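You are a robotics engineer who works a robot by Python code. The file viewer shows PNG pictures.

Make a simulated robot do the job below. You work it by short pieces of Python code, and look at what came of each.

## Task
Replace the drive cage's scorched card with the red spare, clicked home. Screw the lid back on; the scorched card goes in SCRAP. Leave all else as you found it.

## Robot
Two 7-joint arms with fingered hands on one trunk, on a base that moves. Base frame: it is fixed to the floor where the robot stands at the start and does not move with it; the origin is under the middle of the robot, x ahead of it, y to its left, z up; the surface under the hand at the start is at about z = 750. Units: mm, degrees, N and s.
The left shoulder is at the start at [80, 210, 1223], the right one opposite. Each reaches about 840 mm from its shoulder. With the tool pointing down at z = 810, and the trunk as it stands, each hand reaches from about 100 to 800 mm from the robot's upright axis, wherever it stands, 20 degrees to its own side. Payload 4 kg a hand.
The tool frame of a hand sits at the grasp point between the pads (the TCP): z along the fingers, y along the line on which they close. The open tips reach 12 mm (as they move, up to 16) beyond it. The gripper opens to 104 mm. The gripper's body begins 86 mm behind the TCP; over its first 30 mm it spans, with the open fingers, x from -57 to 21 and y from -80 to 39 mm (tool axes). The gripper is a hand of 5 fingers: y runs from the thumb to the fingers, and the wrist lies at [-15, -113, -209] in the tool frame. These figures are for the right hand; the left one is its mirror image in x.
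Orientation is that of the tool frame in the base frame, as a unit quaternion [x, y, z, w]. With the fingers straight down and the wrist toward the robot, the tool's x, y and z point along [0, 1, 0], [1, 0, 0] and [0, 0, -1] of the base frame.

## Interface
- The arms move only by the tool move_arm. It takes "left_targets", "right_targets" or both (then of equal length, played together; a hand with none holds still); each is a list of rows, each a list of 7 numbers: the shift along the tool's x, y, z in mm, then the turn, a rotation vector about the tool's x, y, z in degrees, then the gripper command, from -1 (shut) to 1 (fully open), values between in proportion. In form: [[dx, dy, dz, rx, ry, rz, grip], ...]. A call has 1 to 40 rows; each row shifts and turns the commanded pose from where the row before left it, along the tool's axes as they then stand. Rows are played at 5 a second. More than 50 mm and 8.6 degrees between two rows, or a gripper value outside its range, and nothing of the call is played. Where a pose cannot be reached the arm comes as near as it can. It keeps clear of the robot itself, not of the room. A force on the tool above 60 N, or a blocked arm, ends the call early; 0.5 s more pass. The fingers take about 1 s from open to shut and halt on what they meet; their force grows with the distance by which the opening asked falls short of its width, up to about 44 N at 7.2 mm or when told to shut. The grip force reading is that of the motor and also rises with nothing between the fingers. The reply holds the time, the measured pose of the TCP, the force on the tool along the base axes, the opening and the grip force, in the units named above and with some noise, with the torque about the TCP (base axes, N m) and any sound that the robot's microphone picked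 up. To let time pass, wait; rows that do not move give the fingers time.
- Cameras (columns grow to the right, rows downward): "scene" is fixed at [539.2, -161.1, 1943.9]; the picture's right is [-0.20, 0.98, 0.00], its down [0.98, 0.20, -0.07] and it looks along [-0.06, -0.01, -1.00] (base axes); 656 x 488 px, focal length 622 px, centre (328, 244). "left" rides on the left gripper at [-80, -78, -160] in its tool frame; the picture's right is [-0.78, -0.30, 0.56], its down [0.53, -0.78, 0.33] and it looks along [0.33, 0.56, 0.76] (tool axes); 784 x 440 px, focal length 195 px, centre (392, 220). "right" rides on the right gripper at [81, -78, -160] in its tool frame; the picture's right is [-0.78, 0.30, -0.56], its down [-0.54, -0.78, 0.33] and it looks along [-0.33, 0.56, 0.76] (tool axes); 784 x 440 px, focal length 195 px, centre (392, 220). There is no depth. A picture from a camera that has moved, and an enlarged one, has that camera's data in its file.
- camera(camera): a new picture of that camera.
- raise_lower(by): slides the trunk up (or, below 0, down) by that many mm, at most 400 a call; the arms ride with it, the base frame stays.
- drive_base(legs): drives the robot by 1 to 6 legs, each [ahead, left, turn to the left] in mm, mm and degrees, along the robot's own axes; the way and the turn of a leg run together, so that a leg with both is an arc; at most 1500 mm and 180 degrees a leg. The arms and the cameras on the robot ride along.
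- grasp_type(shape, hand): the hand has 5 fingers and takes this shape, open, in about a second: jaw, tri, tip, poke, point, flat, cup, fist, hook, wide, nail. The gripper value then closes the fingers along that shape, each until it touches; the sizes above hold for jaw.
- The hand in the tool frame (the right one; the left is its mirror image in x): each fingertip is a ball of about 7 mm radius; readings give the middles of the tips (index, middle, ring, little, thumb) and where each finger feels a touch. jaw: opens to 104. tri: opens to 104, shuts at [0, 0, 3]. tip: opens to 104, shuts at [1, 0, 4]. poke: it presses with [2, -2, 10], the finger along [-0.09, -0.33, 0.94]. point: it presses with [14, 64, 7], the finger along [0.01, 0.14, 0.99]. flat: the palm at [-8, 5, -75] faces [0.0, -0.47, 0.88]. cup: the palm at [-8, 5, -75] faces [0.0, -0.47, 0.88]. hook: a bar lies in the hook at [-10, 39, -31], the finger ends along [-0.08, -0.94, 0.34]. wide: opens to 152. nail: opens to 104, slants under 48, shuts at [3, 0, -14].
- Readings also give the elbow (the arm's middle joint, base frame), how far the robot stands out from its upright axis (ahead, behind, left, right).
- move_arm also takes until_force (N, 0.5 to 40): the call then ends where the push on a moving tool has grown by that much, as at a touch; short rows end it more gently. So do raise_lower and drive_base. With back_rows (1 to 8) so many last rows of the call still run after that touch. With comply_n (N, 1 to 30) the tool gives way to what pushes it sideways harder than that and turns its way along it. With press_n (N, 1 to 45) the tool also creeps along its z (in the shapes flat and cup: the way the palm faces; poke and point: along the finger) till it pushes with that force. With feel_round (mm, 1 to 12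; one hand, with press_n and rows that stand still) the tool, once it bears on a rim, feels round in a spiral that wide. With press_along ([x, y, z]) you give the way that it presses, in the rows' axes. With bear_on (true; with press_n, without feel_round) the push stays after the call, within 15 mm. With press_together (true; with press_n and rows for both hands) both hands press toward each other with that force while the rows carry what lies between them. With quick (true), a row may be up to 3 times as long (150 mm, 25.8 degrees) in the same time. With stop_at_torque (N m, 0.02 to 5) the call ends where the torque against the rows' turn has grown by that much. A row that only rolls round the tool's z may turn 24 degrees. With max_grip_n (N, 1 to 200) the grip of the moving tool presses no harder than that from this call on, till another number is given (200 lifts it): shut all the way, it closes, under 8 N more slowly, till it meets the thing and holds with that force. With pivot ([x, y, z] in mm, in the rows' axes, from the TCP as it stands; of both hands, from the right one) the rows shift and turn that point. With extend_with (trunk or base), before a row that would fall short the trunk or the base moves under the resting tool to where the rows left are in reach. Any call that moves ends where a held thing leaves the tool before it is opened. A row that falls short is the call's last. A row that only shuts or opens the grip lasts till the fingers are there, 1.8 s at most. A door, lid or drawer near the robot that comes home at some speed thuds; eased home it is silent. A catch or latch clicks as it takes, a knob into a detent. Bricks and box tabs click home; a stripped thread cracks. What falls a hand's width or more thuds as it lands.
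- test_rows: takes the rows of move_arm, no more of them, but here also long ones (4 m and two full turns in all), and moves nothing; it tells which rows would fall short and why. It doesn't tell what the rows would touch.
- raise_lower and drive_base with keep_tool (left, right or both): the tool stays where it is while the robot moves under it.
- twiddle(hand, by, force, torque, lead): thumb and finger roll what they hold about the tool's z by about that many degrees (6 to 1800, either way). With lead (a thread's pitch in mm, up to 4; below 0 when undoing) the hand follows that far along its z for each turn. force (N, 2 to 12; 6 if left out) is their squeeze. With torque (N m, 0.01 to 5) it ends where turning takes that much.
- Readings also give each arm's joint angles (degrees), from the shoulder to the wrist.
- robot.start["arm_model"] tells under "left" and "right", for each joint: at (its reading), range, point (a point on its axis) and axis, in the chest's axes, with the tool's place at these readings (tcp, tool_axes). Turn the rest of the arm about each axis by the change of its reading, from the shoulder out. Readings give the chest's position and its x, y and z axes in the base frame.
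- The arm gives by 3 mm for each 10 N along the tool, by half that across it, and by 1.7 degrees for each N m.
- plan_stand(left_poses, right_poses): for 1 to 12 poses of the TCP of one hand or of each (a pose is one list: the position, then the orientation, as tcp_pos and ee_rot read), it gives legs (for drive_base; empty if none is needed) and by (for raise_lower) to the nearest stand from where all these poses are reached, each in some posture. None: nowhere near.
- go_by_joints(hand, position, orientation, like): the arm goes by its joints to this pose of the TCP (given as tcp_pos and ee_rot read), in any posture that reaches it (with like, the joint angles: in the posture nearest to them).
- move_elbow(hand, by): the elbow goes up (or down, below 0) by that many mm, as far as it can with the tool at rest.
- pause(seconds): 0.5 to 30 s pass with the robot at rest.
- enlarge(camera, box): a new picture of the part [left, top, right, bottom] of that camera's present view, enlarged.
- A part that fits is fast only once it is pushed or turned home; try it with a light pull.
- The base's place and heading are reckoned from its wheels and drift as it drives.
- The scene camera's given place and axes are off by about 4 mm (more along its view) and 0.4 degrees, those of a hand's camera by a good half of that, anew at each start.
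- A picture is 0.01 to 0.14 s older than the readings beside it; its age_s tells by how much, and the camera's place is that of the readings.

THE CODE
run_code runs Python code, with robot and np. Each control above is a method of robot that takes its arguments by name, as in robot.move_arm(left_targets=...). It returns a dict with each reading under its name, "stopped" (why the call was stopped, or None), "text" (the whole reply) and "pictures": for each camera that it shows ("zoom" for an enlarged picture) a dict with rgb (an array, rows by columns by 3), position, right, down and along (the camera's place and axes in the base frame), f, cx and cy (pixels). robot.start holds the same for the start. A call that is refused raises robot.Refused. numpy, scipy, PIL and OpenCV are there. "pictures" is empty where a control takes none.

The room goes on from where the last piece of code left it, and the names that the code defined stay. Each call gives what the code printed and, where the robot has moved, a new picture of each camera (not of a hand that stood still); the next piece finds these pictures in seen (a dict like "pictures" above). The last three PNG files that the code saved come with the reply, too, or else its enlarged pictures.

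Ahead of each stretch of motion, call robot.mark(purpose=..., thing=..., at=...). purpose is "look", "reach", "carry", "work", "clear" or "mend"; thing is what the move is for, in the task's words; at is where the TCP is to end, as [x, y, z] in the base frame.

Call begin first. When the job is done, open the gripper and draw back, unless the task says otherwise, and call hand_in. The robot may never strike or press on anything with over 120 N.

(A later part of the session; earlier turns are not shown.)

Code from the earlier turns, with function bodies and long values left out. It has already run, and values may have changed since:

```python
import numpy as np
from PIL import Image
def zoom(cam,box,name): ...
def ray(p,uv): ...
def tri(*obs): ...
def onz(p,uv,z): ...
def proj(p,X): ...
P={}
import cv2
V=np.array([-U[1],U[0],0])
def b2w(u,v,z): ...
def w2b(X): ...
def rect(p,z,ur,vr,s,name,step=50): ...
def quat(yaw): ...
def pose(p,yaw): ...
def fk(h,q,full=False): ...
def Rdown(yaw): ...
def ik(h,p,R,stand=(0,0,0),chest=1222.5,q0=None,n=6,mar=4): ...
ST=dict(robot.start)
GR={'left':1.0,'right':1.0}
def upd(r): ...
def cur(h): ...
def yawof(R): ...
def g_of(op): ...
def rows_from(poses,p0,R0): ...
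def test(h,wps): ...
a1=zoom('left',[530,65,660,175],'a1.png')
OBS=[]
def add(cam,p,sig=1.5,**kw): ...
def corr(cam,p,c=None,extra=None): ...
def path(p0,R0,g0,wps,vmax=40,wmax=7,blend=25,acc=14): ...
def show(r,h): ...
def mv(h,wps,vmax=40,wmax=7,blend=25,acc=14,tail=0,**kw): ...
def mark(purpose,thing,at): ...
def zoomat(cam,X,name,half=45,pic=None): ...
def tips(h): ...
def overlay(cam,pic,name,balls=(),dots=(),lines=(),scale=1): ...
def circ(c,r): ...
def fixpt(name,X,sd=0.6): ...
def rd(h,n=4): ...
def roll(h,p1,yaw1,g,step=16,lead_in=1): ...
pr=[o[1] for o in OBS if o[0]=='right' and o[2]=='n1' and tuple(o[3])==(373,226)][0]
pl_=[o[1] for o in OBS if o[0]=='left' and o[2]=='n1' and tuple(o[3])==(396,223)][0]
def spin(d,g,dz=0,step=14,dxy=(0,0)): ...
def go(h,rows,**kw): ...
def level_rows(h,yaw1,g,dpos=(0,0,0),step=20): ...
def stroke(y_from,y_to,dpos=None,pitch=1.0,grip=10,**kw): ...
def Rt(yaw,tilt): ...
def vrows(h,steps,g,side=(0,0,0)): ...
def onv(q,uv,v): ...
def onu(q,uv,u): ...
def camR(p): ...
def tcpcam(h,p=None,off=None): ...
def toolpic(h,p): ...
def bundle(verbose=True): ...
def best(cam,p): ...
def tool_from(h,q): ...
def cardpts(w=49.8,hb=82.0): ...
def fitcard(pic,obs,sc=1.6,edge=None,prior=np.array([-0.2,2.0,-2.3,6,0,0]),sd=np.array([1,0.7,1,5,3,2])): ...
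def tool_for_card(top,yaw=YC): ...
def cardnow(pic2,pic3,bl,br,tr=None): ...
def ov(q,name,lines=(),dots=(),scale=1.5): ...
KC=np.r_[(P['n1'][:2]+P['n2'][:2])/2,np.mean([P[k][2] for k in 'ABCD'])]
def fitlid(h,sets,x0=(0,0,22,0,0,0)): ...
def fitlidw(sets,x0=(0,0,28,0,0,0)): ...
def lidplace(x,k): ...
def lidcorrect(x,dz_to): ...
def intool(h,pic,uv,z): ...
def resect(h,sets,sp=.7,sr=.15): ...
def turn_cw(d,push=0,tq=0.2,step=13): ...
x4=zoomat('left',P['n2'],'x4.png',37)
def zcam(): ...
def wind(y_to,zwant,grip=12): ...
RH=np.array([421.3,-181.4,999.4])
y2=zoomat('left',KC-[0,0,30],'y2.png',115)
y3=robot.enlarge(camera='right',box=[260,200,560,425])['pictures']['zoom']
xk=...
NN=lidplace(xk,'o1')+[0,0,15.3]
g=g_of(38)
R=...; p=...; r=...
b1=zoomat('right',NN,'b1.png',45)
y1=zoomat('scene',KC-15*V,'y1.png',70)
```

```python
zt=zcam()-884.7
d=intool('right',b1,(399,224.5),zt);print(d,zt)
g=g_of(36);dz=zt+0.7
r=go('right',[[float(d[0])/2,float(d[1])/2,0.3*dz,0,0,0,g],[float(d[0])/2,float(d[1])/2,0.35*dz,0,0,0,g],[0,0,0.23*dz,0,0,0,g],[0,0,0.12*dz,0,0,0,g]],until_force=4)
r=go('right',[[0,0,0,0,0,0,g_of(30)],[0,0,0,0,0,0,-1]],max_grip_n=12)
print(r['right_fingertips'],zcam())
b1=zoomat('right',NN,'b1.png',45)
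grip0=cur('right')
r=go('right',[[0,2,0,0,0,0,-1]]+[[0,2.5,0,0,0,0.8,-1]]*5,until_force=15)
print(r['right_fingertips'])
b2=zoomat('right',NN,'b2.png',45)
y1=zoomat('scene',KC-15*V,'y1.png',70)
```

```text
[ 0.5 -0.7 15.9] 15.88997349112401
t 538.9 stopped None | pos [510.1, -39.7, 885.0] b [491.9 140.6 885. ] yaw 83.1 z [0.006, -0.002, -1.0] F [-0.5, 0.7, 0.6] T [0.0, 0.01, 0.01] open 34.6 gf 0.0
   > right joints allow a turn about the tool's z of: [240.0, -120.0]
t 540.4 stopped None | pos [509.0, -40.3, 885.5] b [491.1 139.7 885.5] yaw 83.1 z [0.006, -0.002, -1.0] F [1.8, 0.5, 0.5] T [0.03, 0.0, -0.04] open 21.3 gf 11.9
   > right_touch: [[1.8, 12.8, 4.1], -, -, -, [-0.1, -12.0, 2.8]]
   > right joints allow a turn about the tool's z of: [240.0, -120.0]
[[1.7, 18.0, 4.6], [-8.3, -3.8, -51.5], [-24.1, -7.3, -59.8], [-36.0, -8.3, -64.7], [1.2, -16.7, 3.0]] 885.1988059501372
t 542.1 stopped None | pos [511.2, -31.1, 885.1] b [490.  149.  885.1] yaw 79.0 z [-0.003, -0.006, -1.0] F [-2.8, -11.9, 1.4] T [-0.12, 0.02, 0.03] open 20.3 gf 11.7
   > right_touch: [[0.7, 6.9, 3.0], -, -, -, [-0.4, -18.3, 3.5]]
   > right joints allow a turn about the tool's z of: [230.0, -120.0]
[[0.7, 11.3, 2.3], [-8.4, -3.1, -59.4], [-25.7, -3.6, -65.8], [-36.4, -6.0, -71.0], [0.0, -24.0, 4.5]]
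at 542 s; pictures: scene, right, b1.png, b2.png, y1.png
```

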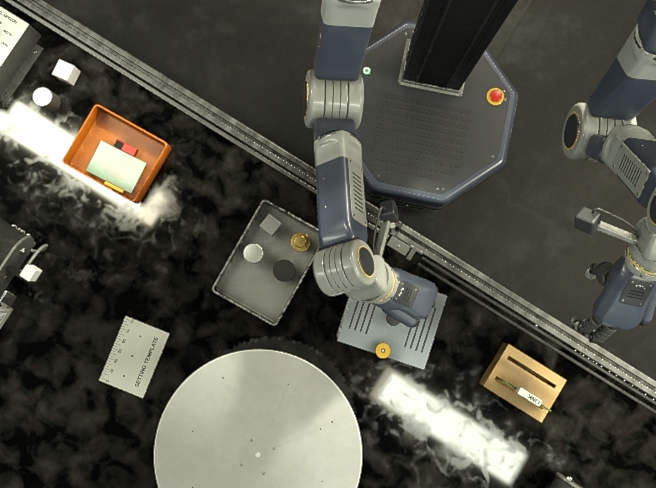

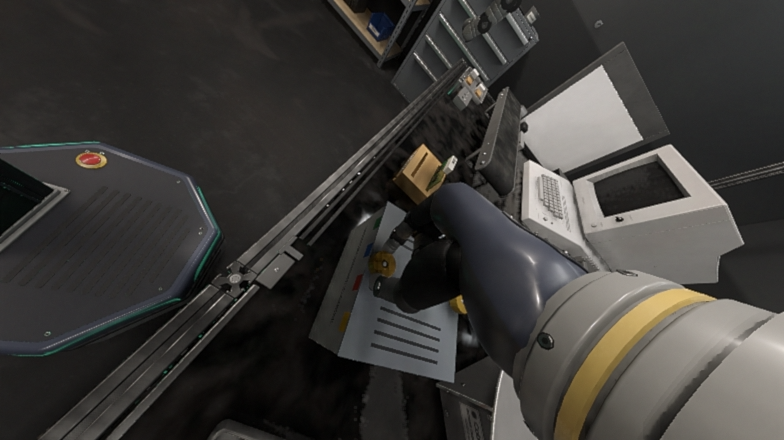

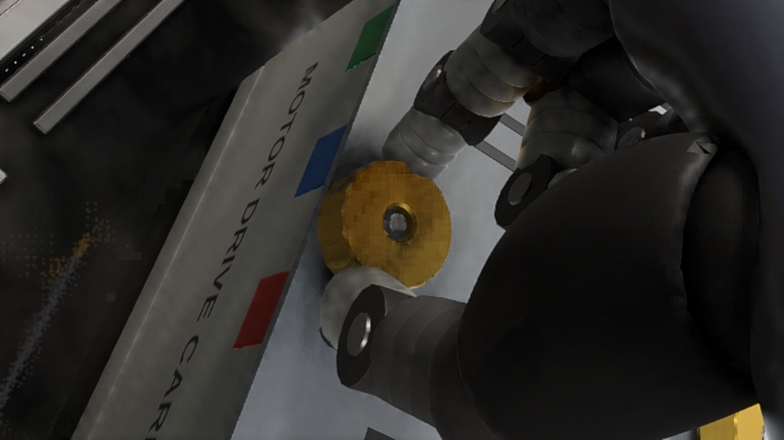

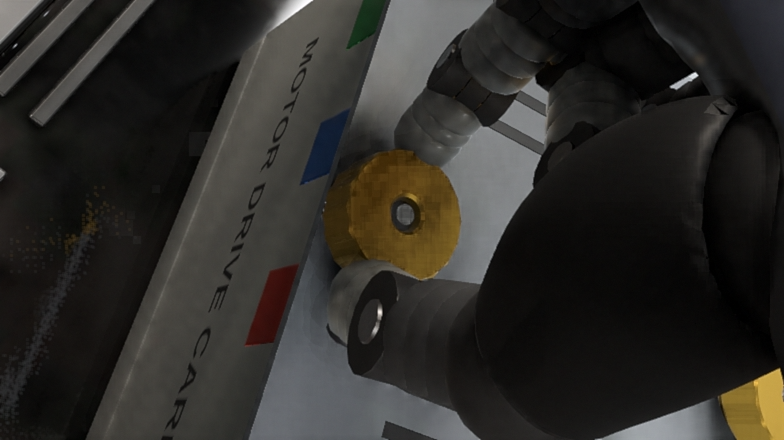

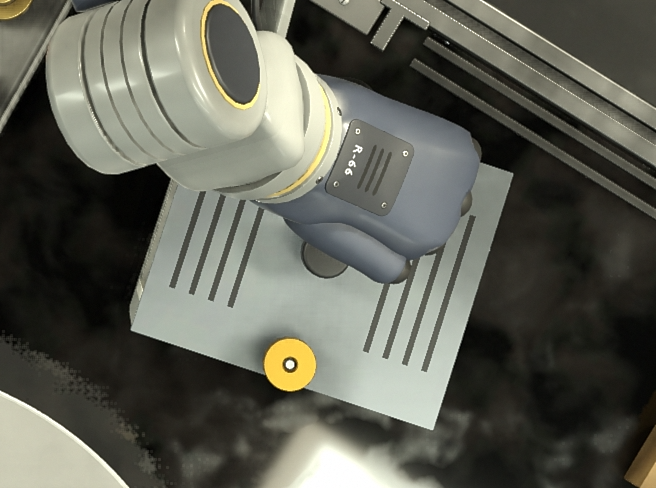

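```python
r=go('right',[[0,2.5,0,0,0,1.0,-1]]*6,until_force=9)
print(r['right_fingertips'])
y1=zoomat('scene',KC-5*V,'y1.png',70)
y2=zoomat('left',KC-[0,0,30],'y2.png',115)
```

```text
t 543.7 stopped None | pos [513.0, -15.7, 884.6] b [486.3 164.1 884.6] yaw 73.2 z [-0.004, 0.001, -1.0] F [-7.4, -9.8, 1.2] T [-0.08, 0.07, -0.05] open 20.4 gf 11.7
   > right_touch: [[1.6, 6.5, 3.4], -, -, -, [2.5, -18.6, 4.1]]
   > right joints allow a turn about the tool's z of: [210.0, -100.0]
[[0.7, 11.3, 2.3], [-8.4, -3.1, -59.4], [-25.7, -3.6, -65.8], [-36.4, -6.0, -71.0], [3.1, -23.6, 4.3]]
at 544 s; pictures: scene, right, y1.png, y2.png
```

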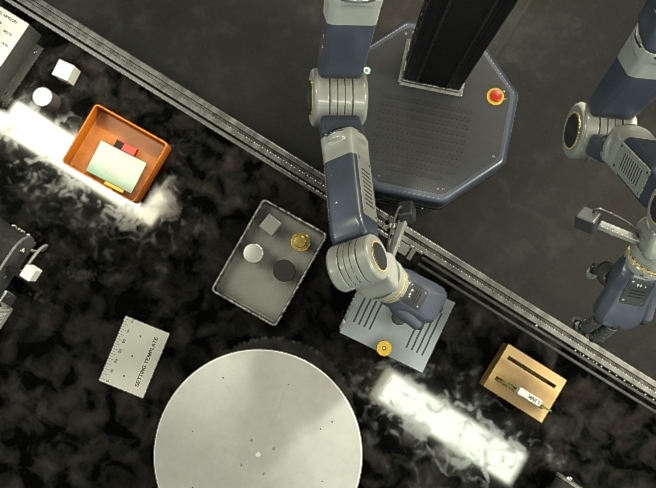

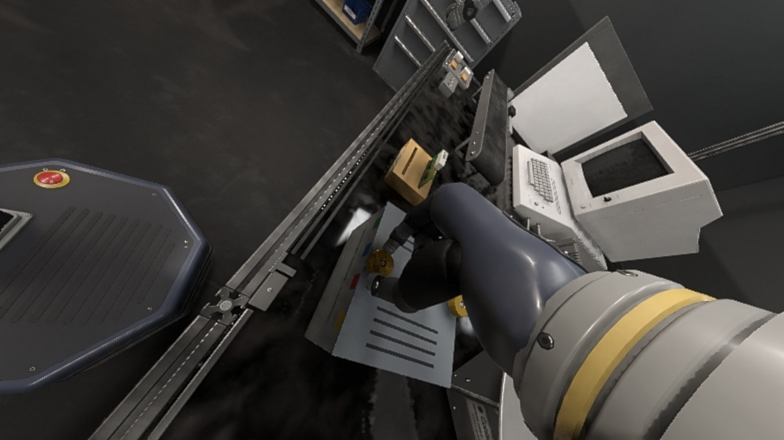

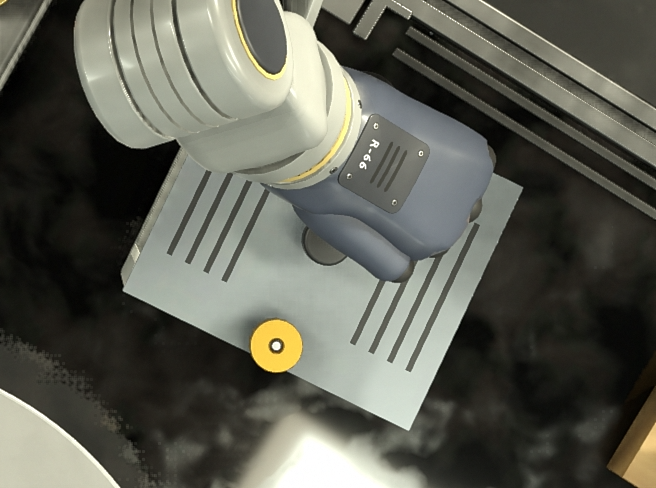

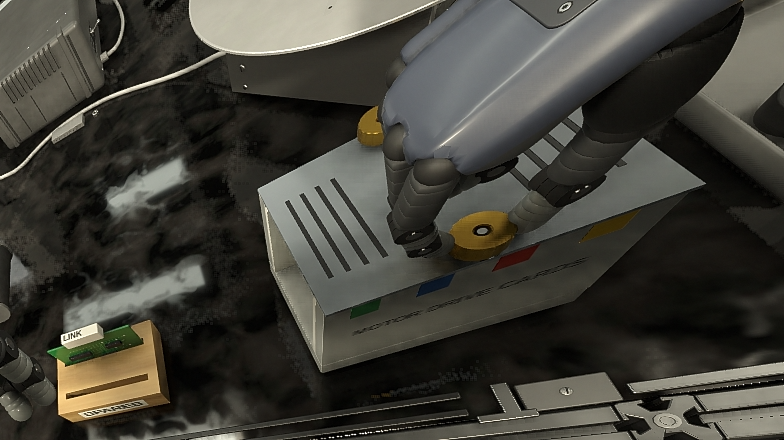

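```python
xk=fitlidw([(corr('scene',y1),dict(C=(410,431),D=(123,291),B=(523,187),s2=(225,281),s4=(354,344)),1),(best('left',y2),dict(C=(258,189),B=(327,315),A=(706,184)),1.5)],x0=(0,-8,0,0,0,7))
left=np.radians(xk[5])*118;print('to go',left)
n=5
r=go('right',[[1.2,left/n,0,0,0,xk[5]/n*0.8,-1]]*2+[[0.3,left/n,0,0,0,xk[5]/n*0.8,-1]]*3,until_force=9)
print(r['right_fingertips'])
y1=zoomat('scene',KC,'y1.png',70)
y2=zoomat('left',KC-[0,0,30],'y2.png',115)
```

```text
lid du,dv,dz,ru,rv,rz [-0.88, -10.04, -0.16, 0.1, -0.63, 6.21] res [-0.2 -1.1  1.4 -1.  -0.  -0.4 -0.4  0.7 -0.6  0.5 -0.  -0.8  0.   0.1
 -1.  -1.2]
  holes-studs [ -0.5 -16.1 -15.6] [ -1.2  -4.  -14.4]
to go 12.779653828782822
t 545.2 stopped None | pos [513.4, -3.2, 885.3] b [482.3 176.  885.3] yaw 68.2 z [-0.005, -0.007, -1.0] F [-5.9, -10.3, 1.5] T [-0.04, 0.04, -0.04] open 19.5 gf 12.2
   > right_touch: [[2.1, 6.3, 2.5], -, -, -, [2.4, -18.8, 4.1]]
   > right joints allow a turn about the tool's z of: [200.0, -100.0]
[[0.7, 11.3, 2.3], [-8.4, -3.1, -59.4], [-25.7, -3.6, -65.8], [-36.4, -6.0, -71.0], [3.1, -23.6, 4.3]]
at 545 s; pictures: scene, right, y1.png, y2.png
```

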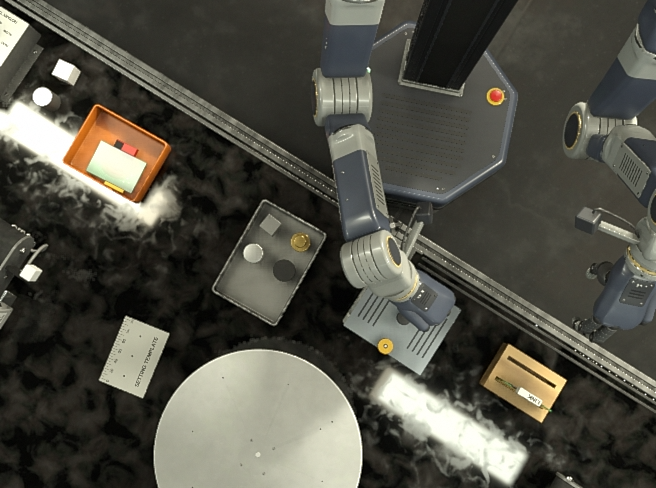

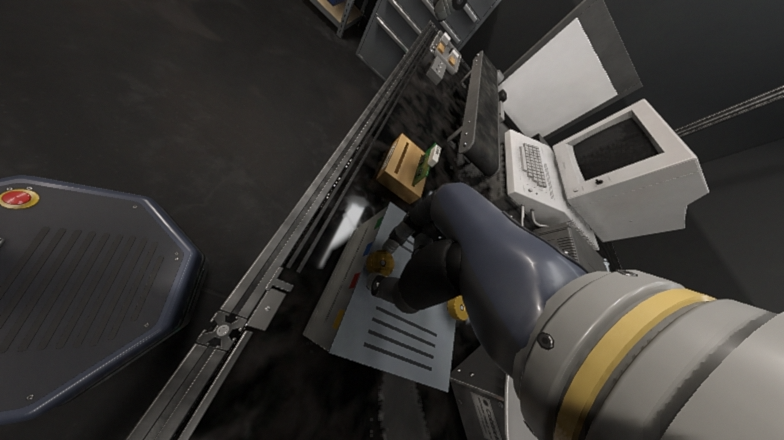

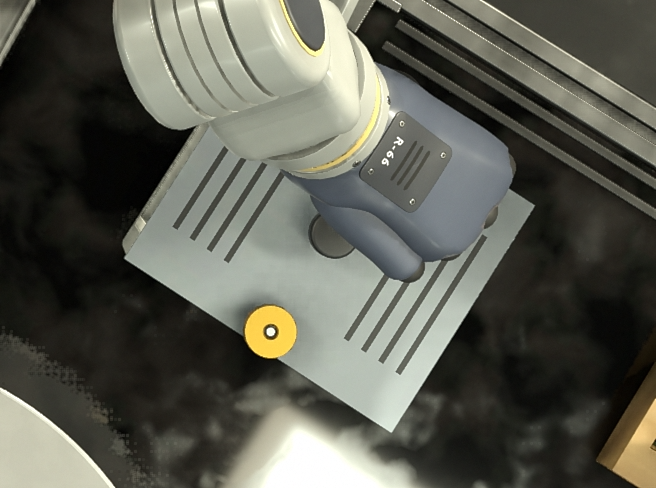

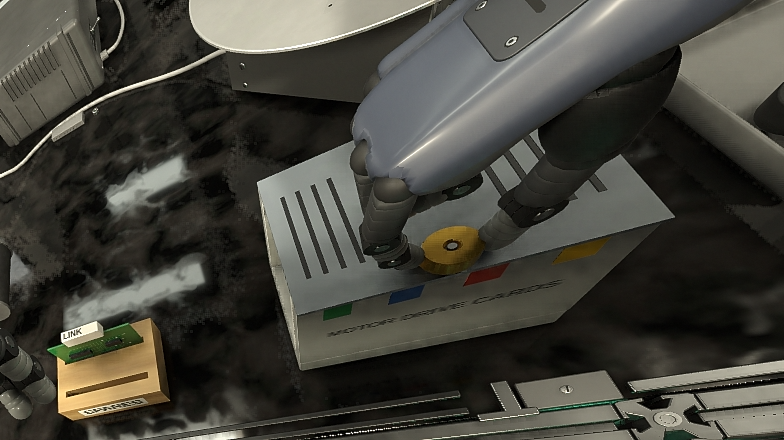

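```python
xk=fitlidw([(corr('scene',y1),dict(C=(391,433),D=(124,258),B=(535,204),s2=(228,262),s4=(347,339)),1),(best('left',y2),dict(C=(257,182),B=(296,315),A=(675,217)),1.5)],x0=(0,0,0,0,0,0))
r=go('right',[[0.6,-3.5,0,0,0,0,-1],[0.6,-4,0,0,0,0,-1],[0.4,-4,0,0,0,0,-1]])
print(r['right_fingertips'],zcam())
NN=lidplace(xk,'o1')+[0,0,15.3]
b1=zoomat('right',NN,'b1.png',45)
```

```text
lid du,dv,dz,ru,rv,rz [-5.33, -3.09, -0.25, -0.14, -0.36, -0.94] res [ 0.9 -1.4  2.1 -0.6 -0.3  0.8 -1.5 -0.3 -0.5  1.   0.3 -0.4  1.1 -0.1
 -0.7 -0.8]
  holes-studs [ -5.3  -2.2 -15.4] [ -5.3  -4.  -14.7]
t 546.3 stopped None | pos [508.5, -8.1, 884.8] b [479.4 169.7 884.8] yaw 68.2 z [0.002, -0.002, -1.0] F [-1.0, -1.4, -0.1] T [0.08, -0.01, -0.03] open 20.3 gf 11.1
   > right_touch: [[1.0, 12.9, 3.6], -, -, -, [2.0, -14.1, 2.8]]
   > right joints allow a turn about the tool's z of: [210.0, -120.0]
[[1.2, 17.1, 3.9], [-8.4, -3.1, -59.4], [-25.7, -3.6, -65.8], [-36.4, -6.0, -71.0], [0.3, -17.8, 3.2]] 885.3666019948641
at 546 s; pictures: scene, right, b1.png
```

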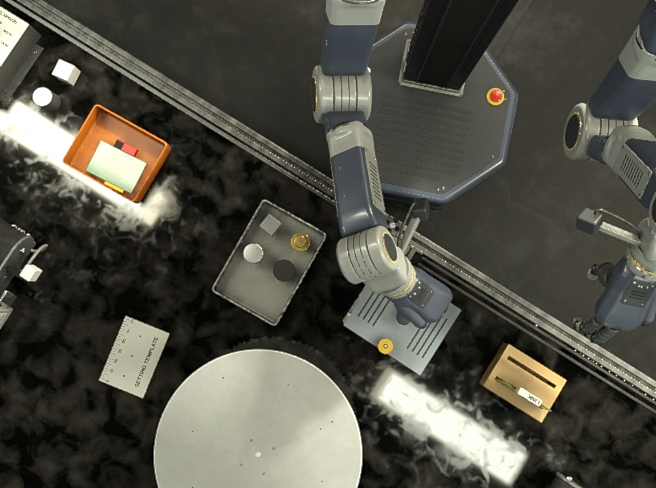

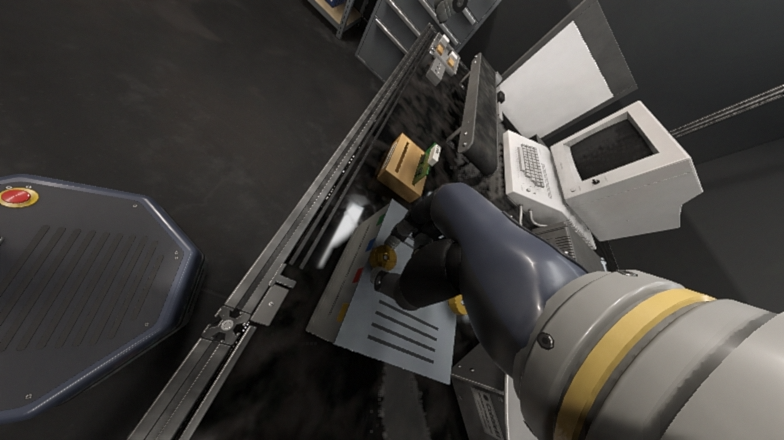

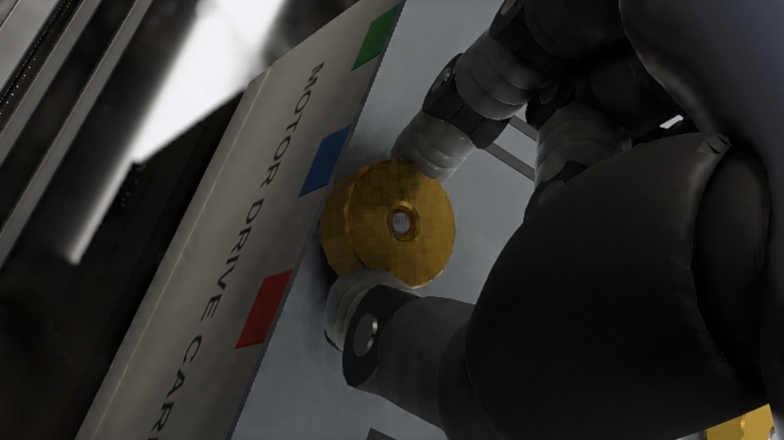

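```python
mark('work','near lid nut',NN+[0,0,-1])
PV=[1.3,-0.5,0]
y0=yawof(cur('right')[1])
r=go('right',spin(-88,-1,0,step=4),pivot=PV,stop_at_torque=0.16,max_grip_n=14)
print('turned',y0-yawof(cur('right')[1]),r['right_fingertips'])
b2=zoomat('right',NN,'b2.png',45)
```

```text
t 554.2 stopped None | pos [509.7, -14.9, 887.1] b [482.9 163.7 887.1] yaw -20.1 z [0.006, -0.001, -1.0] F [2.1, -8.5, -0.6] T [0.0, -0.02, -0.03] open 6.8 gf 14.0
   > right_touch: [[7.3, 1.8, 1.5], -, -, -, -]
   > right joints allow a turn about the tool's z of: [120.0, -210.0]
turned 88.32148758479079 [[5.3, 3.9, 1.5], [-8.4, -3.1, -59.4], [-25.7, -3.6, -65.8], [-36.4, -6.0, -71.0], [-1.1, 0.6, -1.2]]
at 554 s; pictures: scene, right, b2.png
```

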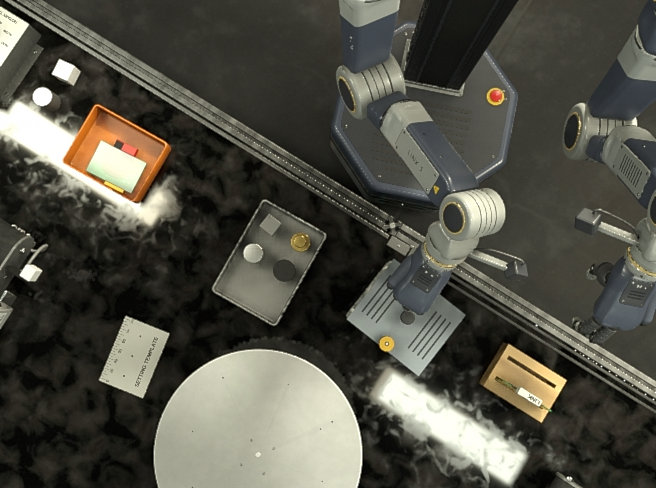

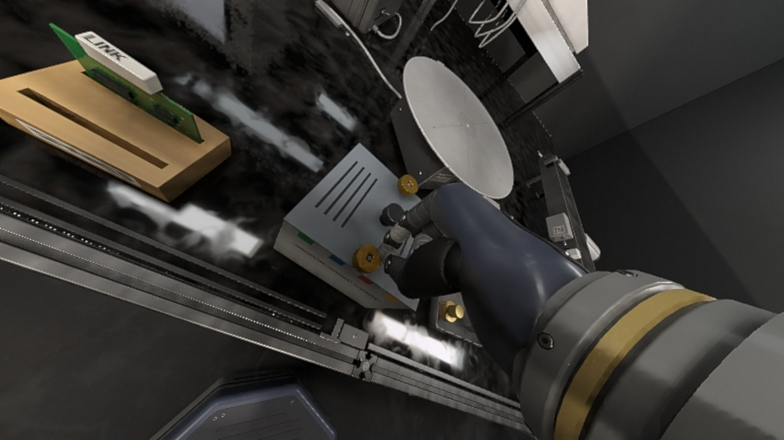

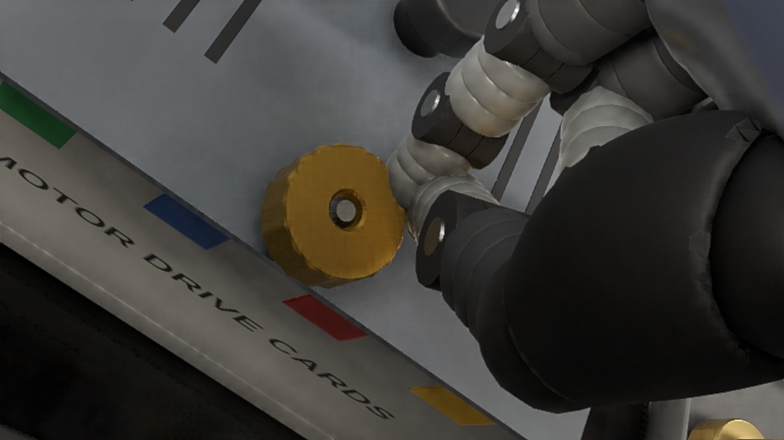

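```python
pre_turn,post_turn=b1,b2
mark('clear','near lid nut',NN+[0,0,60])
r=go('right',[[-3,0,0,0,0,0,-1],[-5,0,0,0,0,0,-1],[-5,0,-1,0,0,0,-1],[-3,0,-5,0,0,0,-1],[0,0,-12,0,0,0,-1],[0,0,-14,0,0,0,-1],[0,0,-8,0,0,0,g_of(10)]])
y1=zoomat('scene',KC,'y1.png',70)
y2=zoomat('left',KC-[0,0,30],'y2.png',115)
y3=zoomat('left',NN,'y3.png',37)
```

```text
t 555.3 stopped stopped in row 4 (right hand): the held thing left the tool; the commanded pose is now the measured one | pos [506.5, -16.5, 886.2] b [480.5 161.1 886.2] yaw -19.6 z [0.004, -0.002, -1.0] F [-0.1, 0.0, 0.1] T [0.04, 0.02, -0.01] open 0.0 gf 10.7
   > right joints allow a turn about the tool's z of: [130.0, -220.0]
   > stopped in row 4 (right hand): the held thing left the tool; the commanded pose is now the measured one
at 555 s; pictures: scene, right, y1.png, y2.png, y3.png
```

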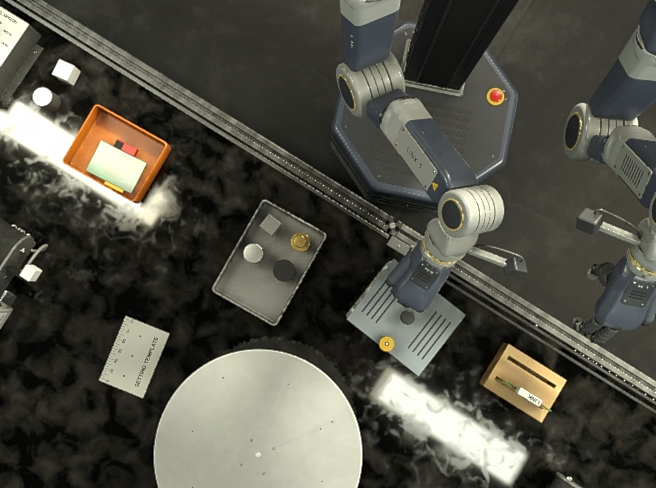

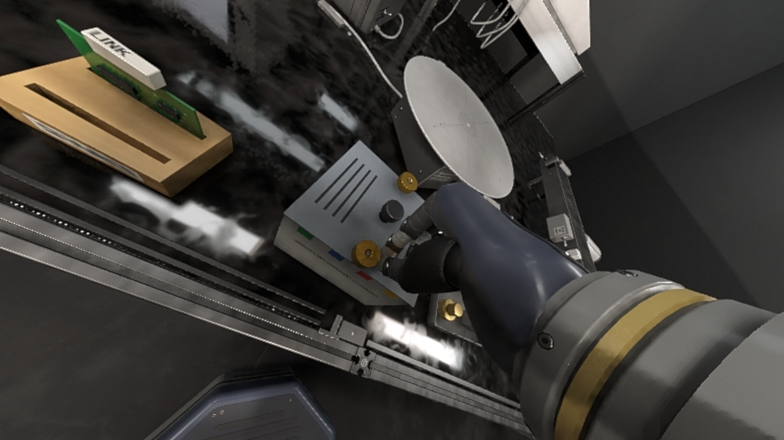

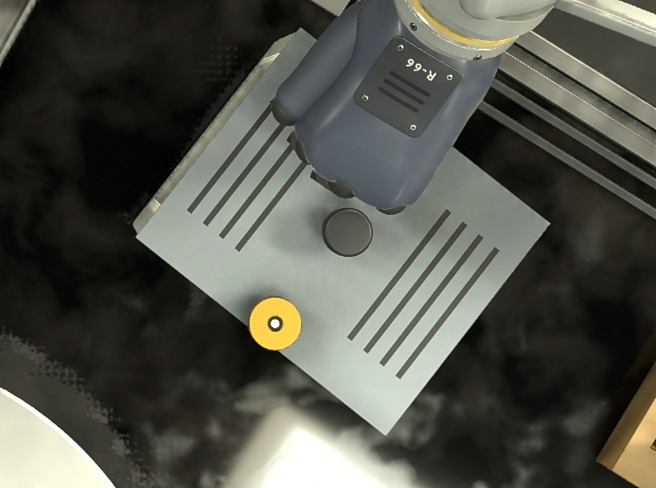

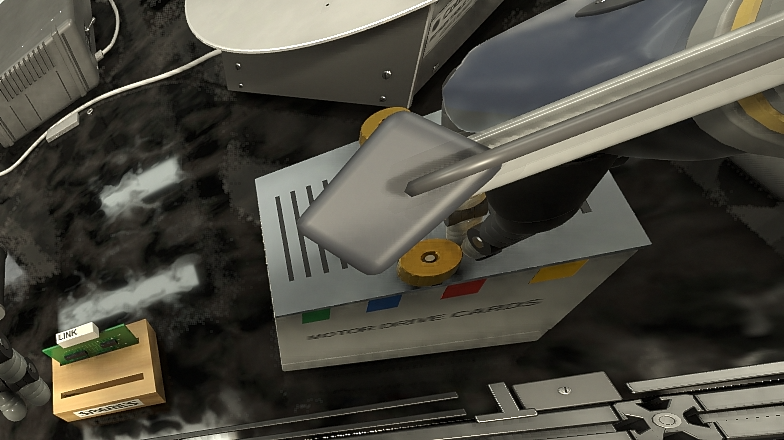

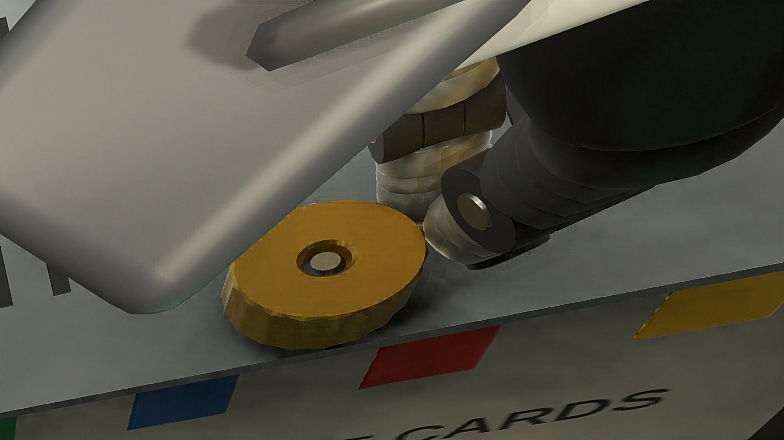

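```python
xk=fitlidw([(corr('scene',y1),dict(C=(386,436),D=(136,237),B=(550,224),A=(302,27),s2=(238,249),s4=(351,339)),1),(best('left',y2),dict(C=(255,179),B=(274,317),A=(652,243)),1.5)],x0=(0,0,0,0,0,0))
NN=lidplace(xk,'o1')+[0,0,15.3];NF=lidplace(xk,'o2')+[0,0,15.3]
yr=zoomat('right',NN,'yr.png',37)
def crop(p,c,h=48,k=4):
    im=p['rgb'];x,y=int(c[0]),int(c[1]);return cv2.resize(np.ascontiguousarray(im[y-h:y+h,x-h:x+h]),None,fx=k,fy=k,interpolation=cv2.INTER_CUBIC)
cr=proj(corr('right',yr),NN);print(cr)
Image.fromarray(np.vstack([np.hstack([crop(pl_,(396,222)),crop(y3,(325,260))]),np.hstack([crop(pr,(374,226)),crop(yr,cr)])])).save('cmp.png')
```

```text
lid du,dv,dz,ru,rv,rz [-9.45, 2.18, 0.29, -0.36, -0.41, -6.5] res [ 0.2 -0.7  2.2 -0.9  0.2 -0.5  0.3  1.5 -0.3  1.1 -1.3  0.7  1.1 -0.4
  1.7 -0.3  0.3  0.3]
  holes-studs [ -9.1   8.5 -14.9] [ -9.8  -4.1 -14.1]
[395.5 222.4]
at 555 s; pictures: yr.png, cmp.png
```

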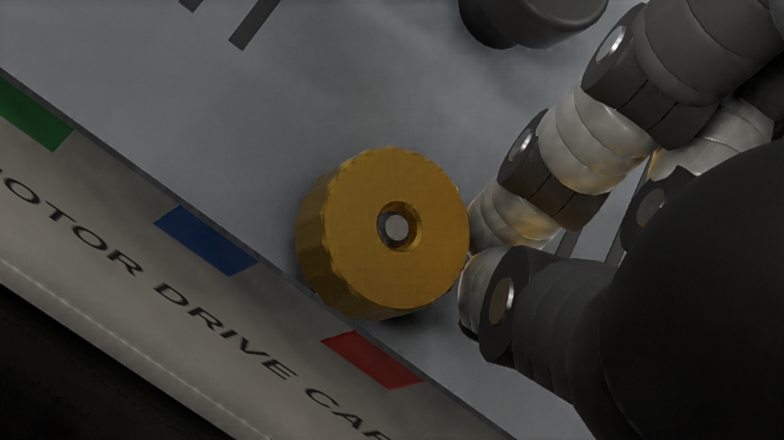

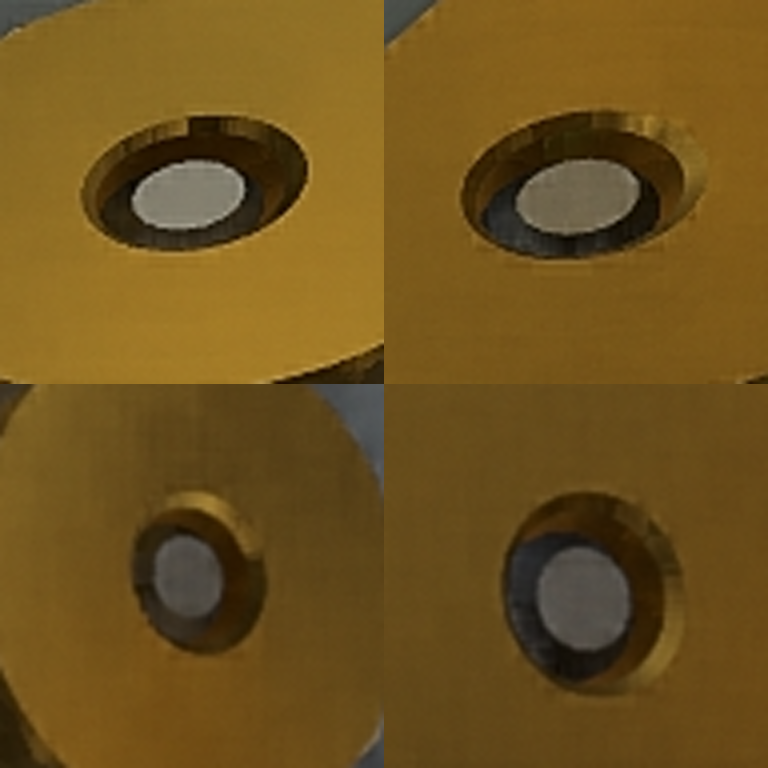

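```python
def hgt(cam,pic,X,off):
    q=corr(cam,pic);j=proj(q,X+[0,0,1])-proj(q,X);off=np.array(off)/4.
    return round(float(off@j/(j@j)),2),round(float((j[0]*off[1]-j[1]*off[0])/np.linalg.norm(j)),2)
print('near start',hgt('left',pl_,P['n1'],(5.5,-11)),hgt('right',pr,P['n1'],(11,-4.5)))
print('near now',hgt('left',y3,NN,(7,-11.5)),hgt('right',yr,NN,(10,-4.5)))
fs=[o[1] for o in OBS if o[0]=='right' and o[2]=='n2' and tuple(o[3])==(396,217)][0]
yf=zoomat('right',NF,'yf.png',37);cf=proj(corr('right',yf),NF)
Image.fromarray(np.vstack([np.hstack([crop(a1,(270,71),32,6),crop(x4,(392,216),48,4)]),np.hstack([crop(fs,(397,217),32,6),crop(yf,cf,32,6)])])).save('cmp.png')
```

```text
near start (0.92, 0.21) (1.02, -0.16)
near now (0.96, 0.49) (0.83, 0.0)
at 555 s; pictures: yf.png, cmp.png
```

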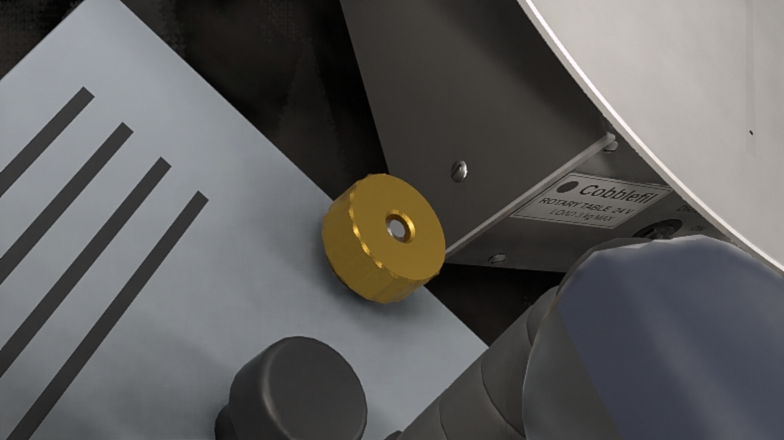

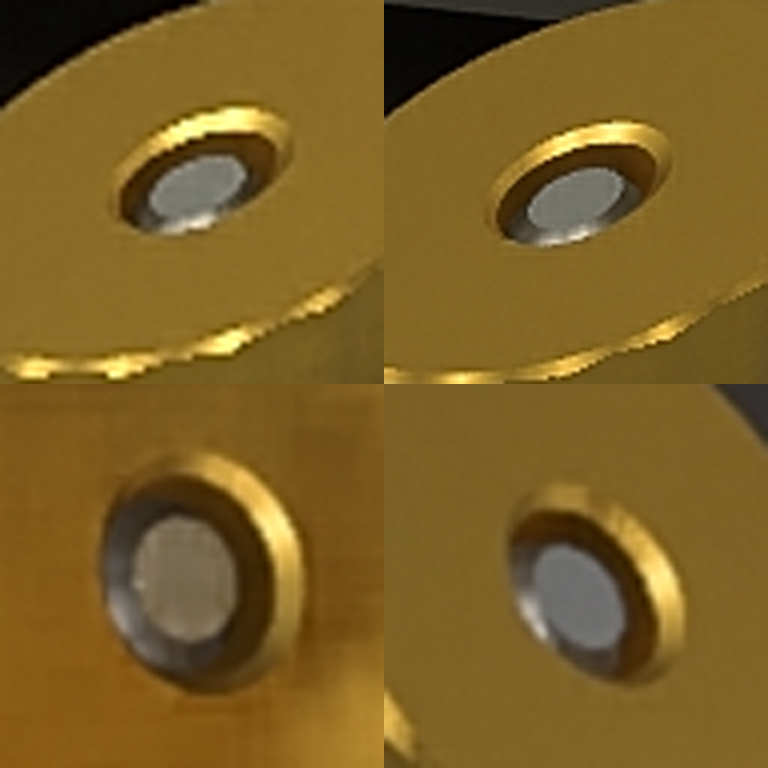

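```python
mark('clear','drive cage',RH)
p,R=cur('right')
poses=path(p,R,-1,[(p+[0,0,32],R,-1),(p+[0,0,75]-25*V,R,g_of(30)),(RH,Rdown(0),1.0)],vmax=32,acc=8,blend=20)
rows=rows_from(poses,p,R);n=len(rows)
lrows=[[0,0,0,0,0,0,float(x)] for x in np.linspace(GR['left'],1,n)]
r=upd(robot.move_arm(right_targets=rows,left_targets=lrows));GR['right']=GR['left']=1.0;show(r,'right');show(r,'left')
fin=robot.camera(camera='scene')['pictures']['scene']
a=robot.start['pictures']['scene']['rgb'].astype(int);b=fin['rgb'].astype(int)
Image.fromarray(np.hstack([b,np.clip(np.abs(a-b)*3,0,255)]).astype('u1')).save('diff.png')
f1=zoomat('left',KC-[0,0,25],'f1.png',100)
f2=zoomat('right',KC-[0,0,30],'f2.png',80)
```

```text
t 558.4 stopped None | pos [420.6, -184.0, 998.9] b [458.4 -25.9 998.9] yaw -0.2 z [0.001, 0.004, -1.0] F [0.3, 0.9, -0.3] T [-0.03, 0.0, -0.02] open 99.0 gf 0.1
   > left joints allow a turn about the tool's z of: [210.0, -200.0]
   > right joints allow a turn about the tool's z of: [210.0, -230.0]
t 558.4 stopped None | pos [474.0, 227.2, 994.4] b [365.1 378.2 994.4] yaw 0.2 z [-0.004, 0.001, -1.0] F [0.1, 0.6, -1.2] T [0.02, -0.01, 0.01] open 98.4 gf 0.1
   > left joints allow a turn about the tool's z of: [210.0, -200.0]
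   > right joints allow a turn about the tool's z of: [210.0, -230.0]
at 558 s; pictures: scene, right, left, diff.png, f1.png, f2.png
```

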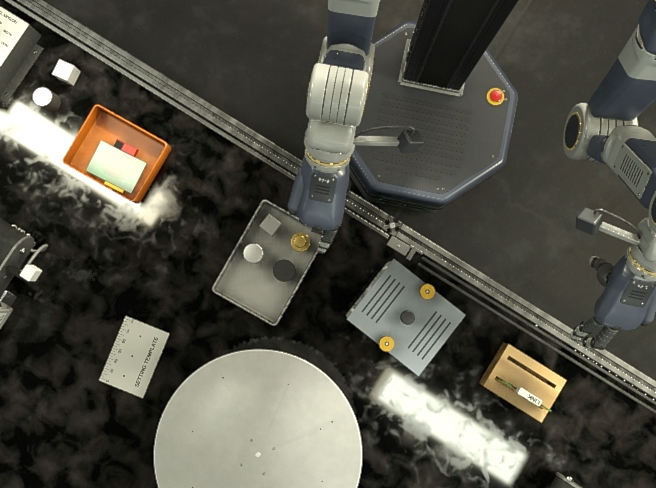

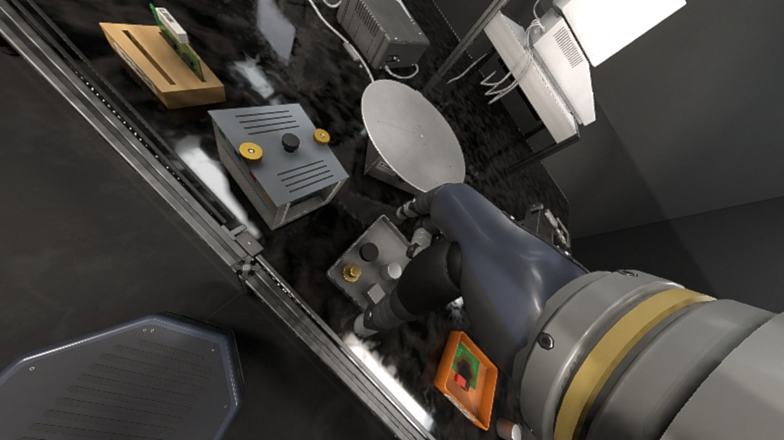

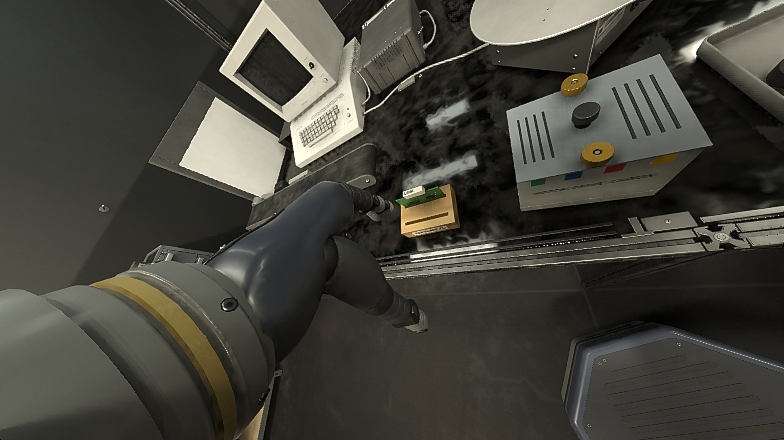

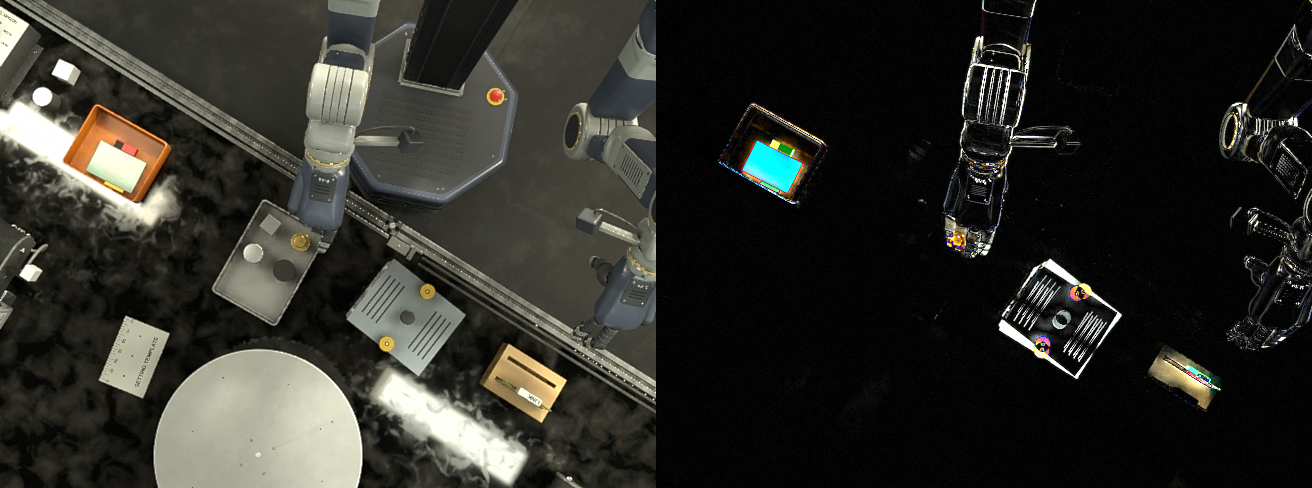

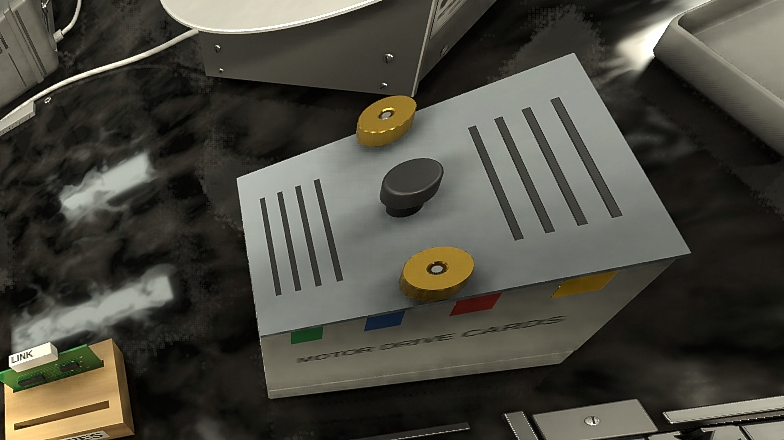

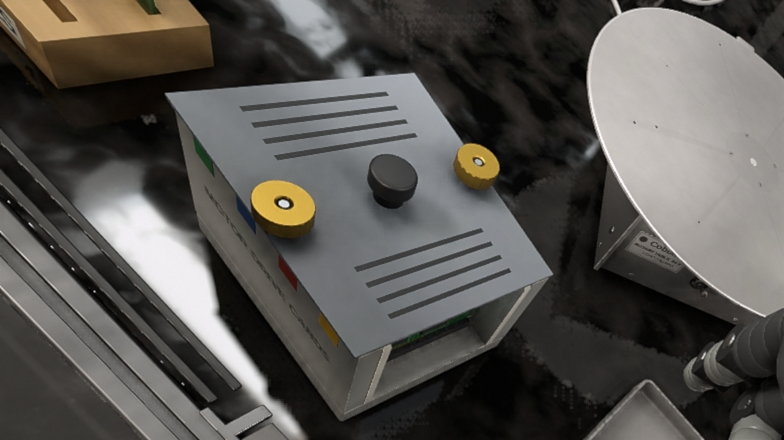

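Request:
hand_in()

```text
Handed in.
```

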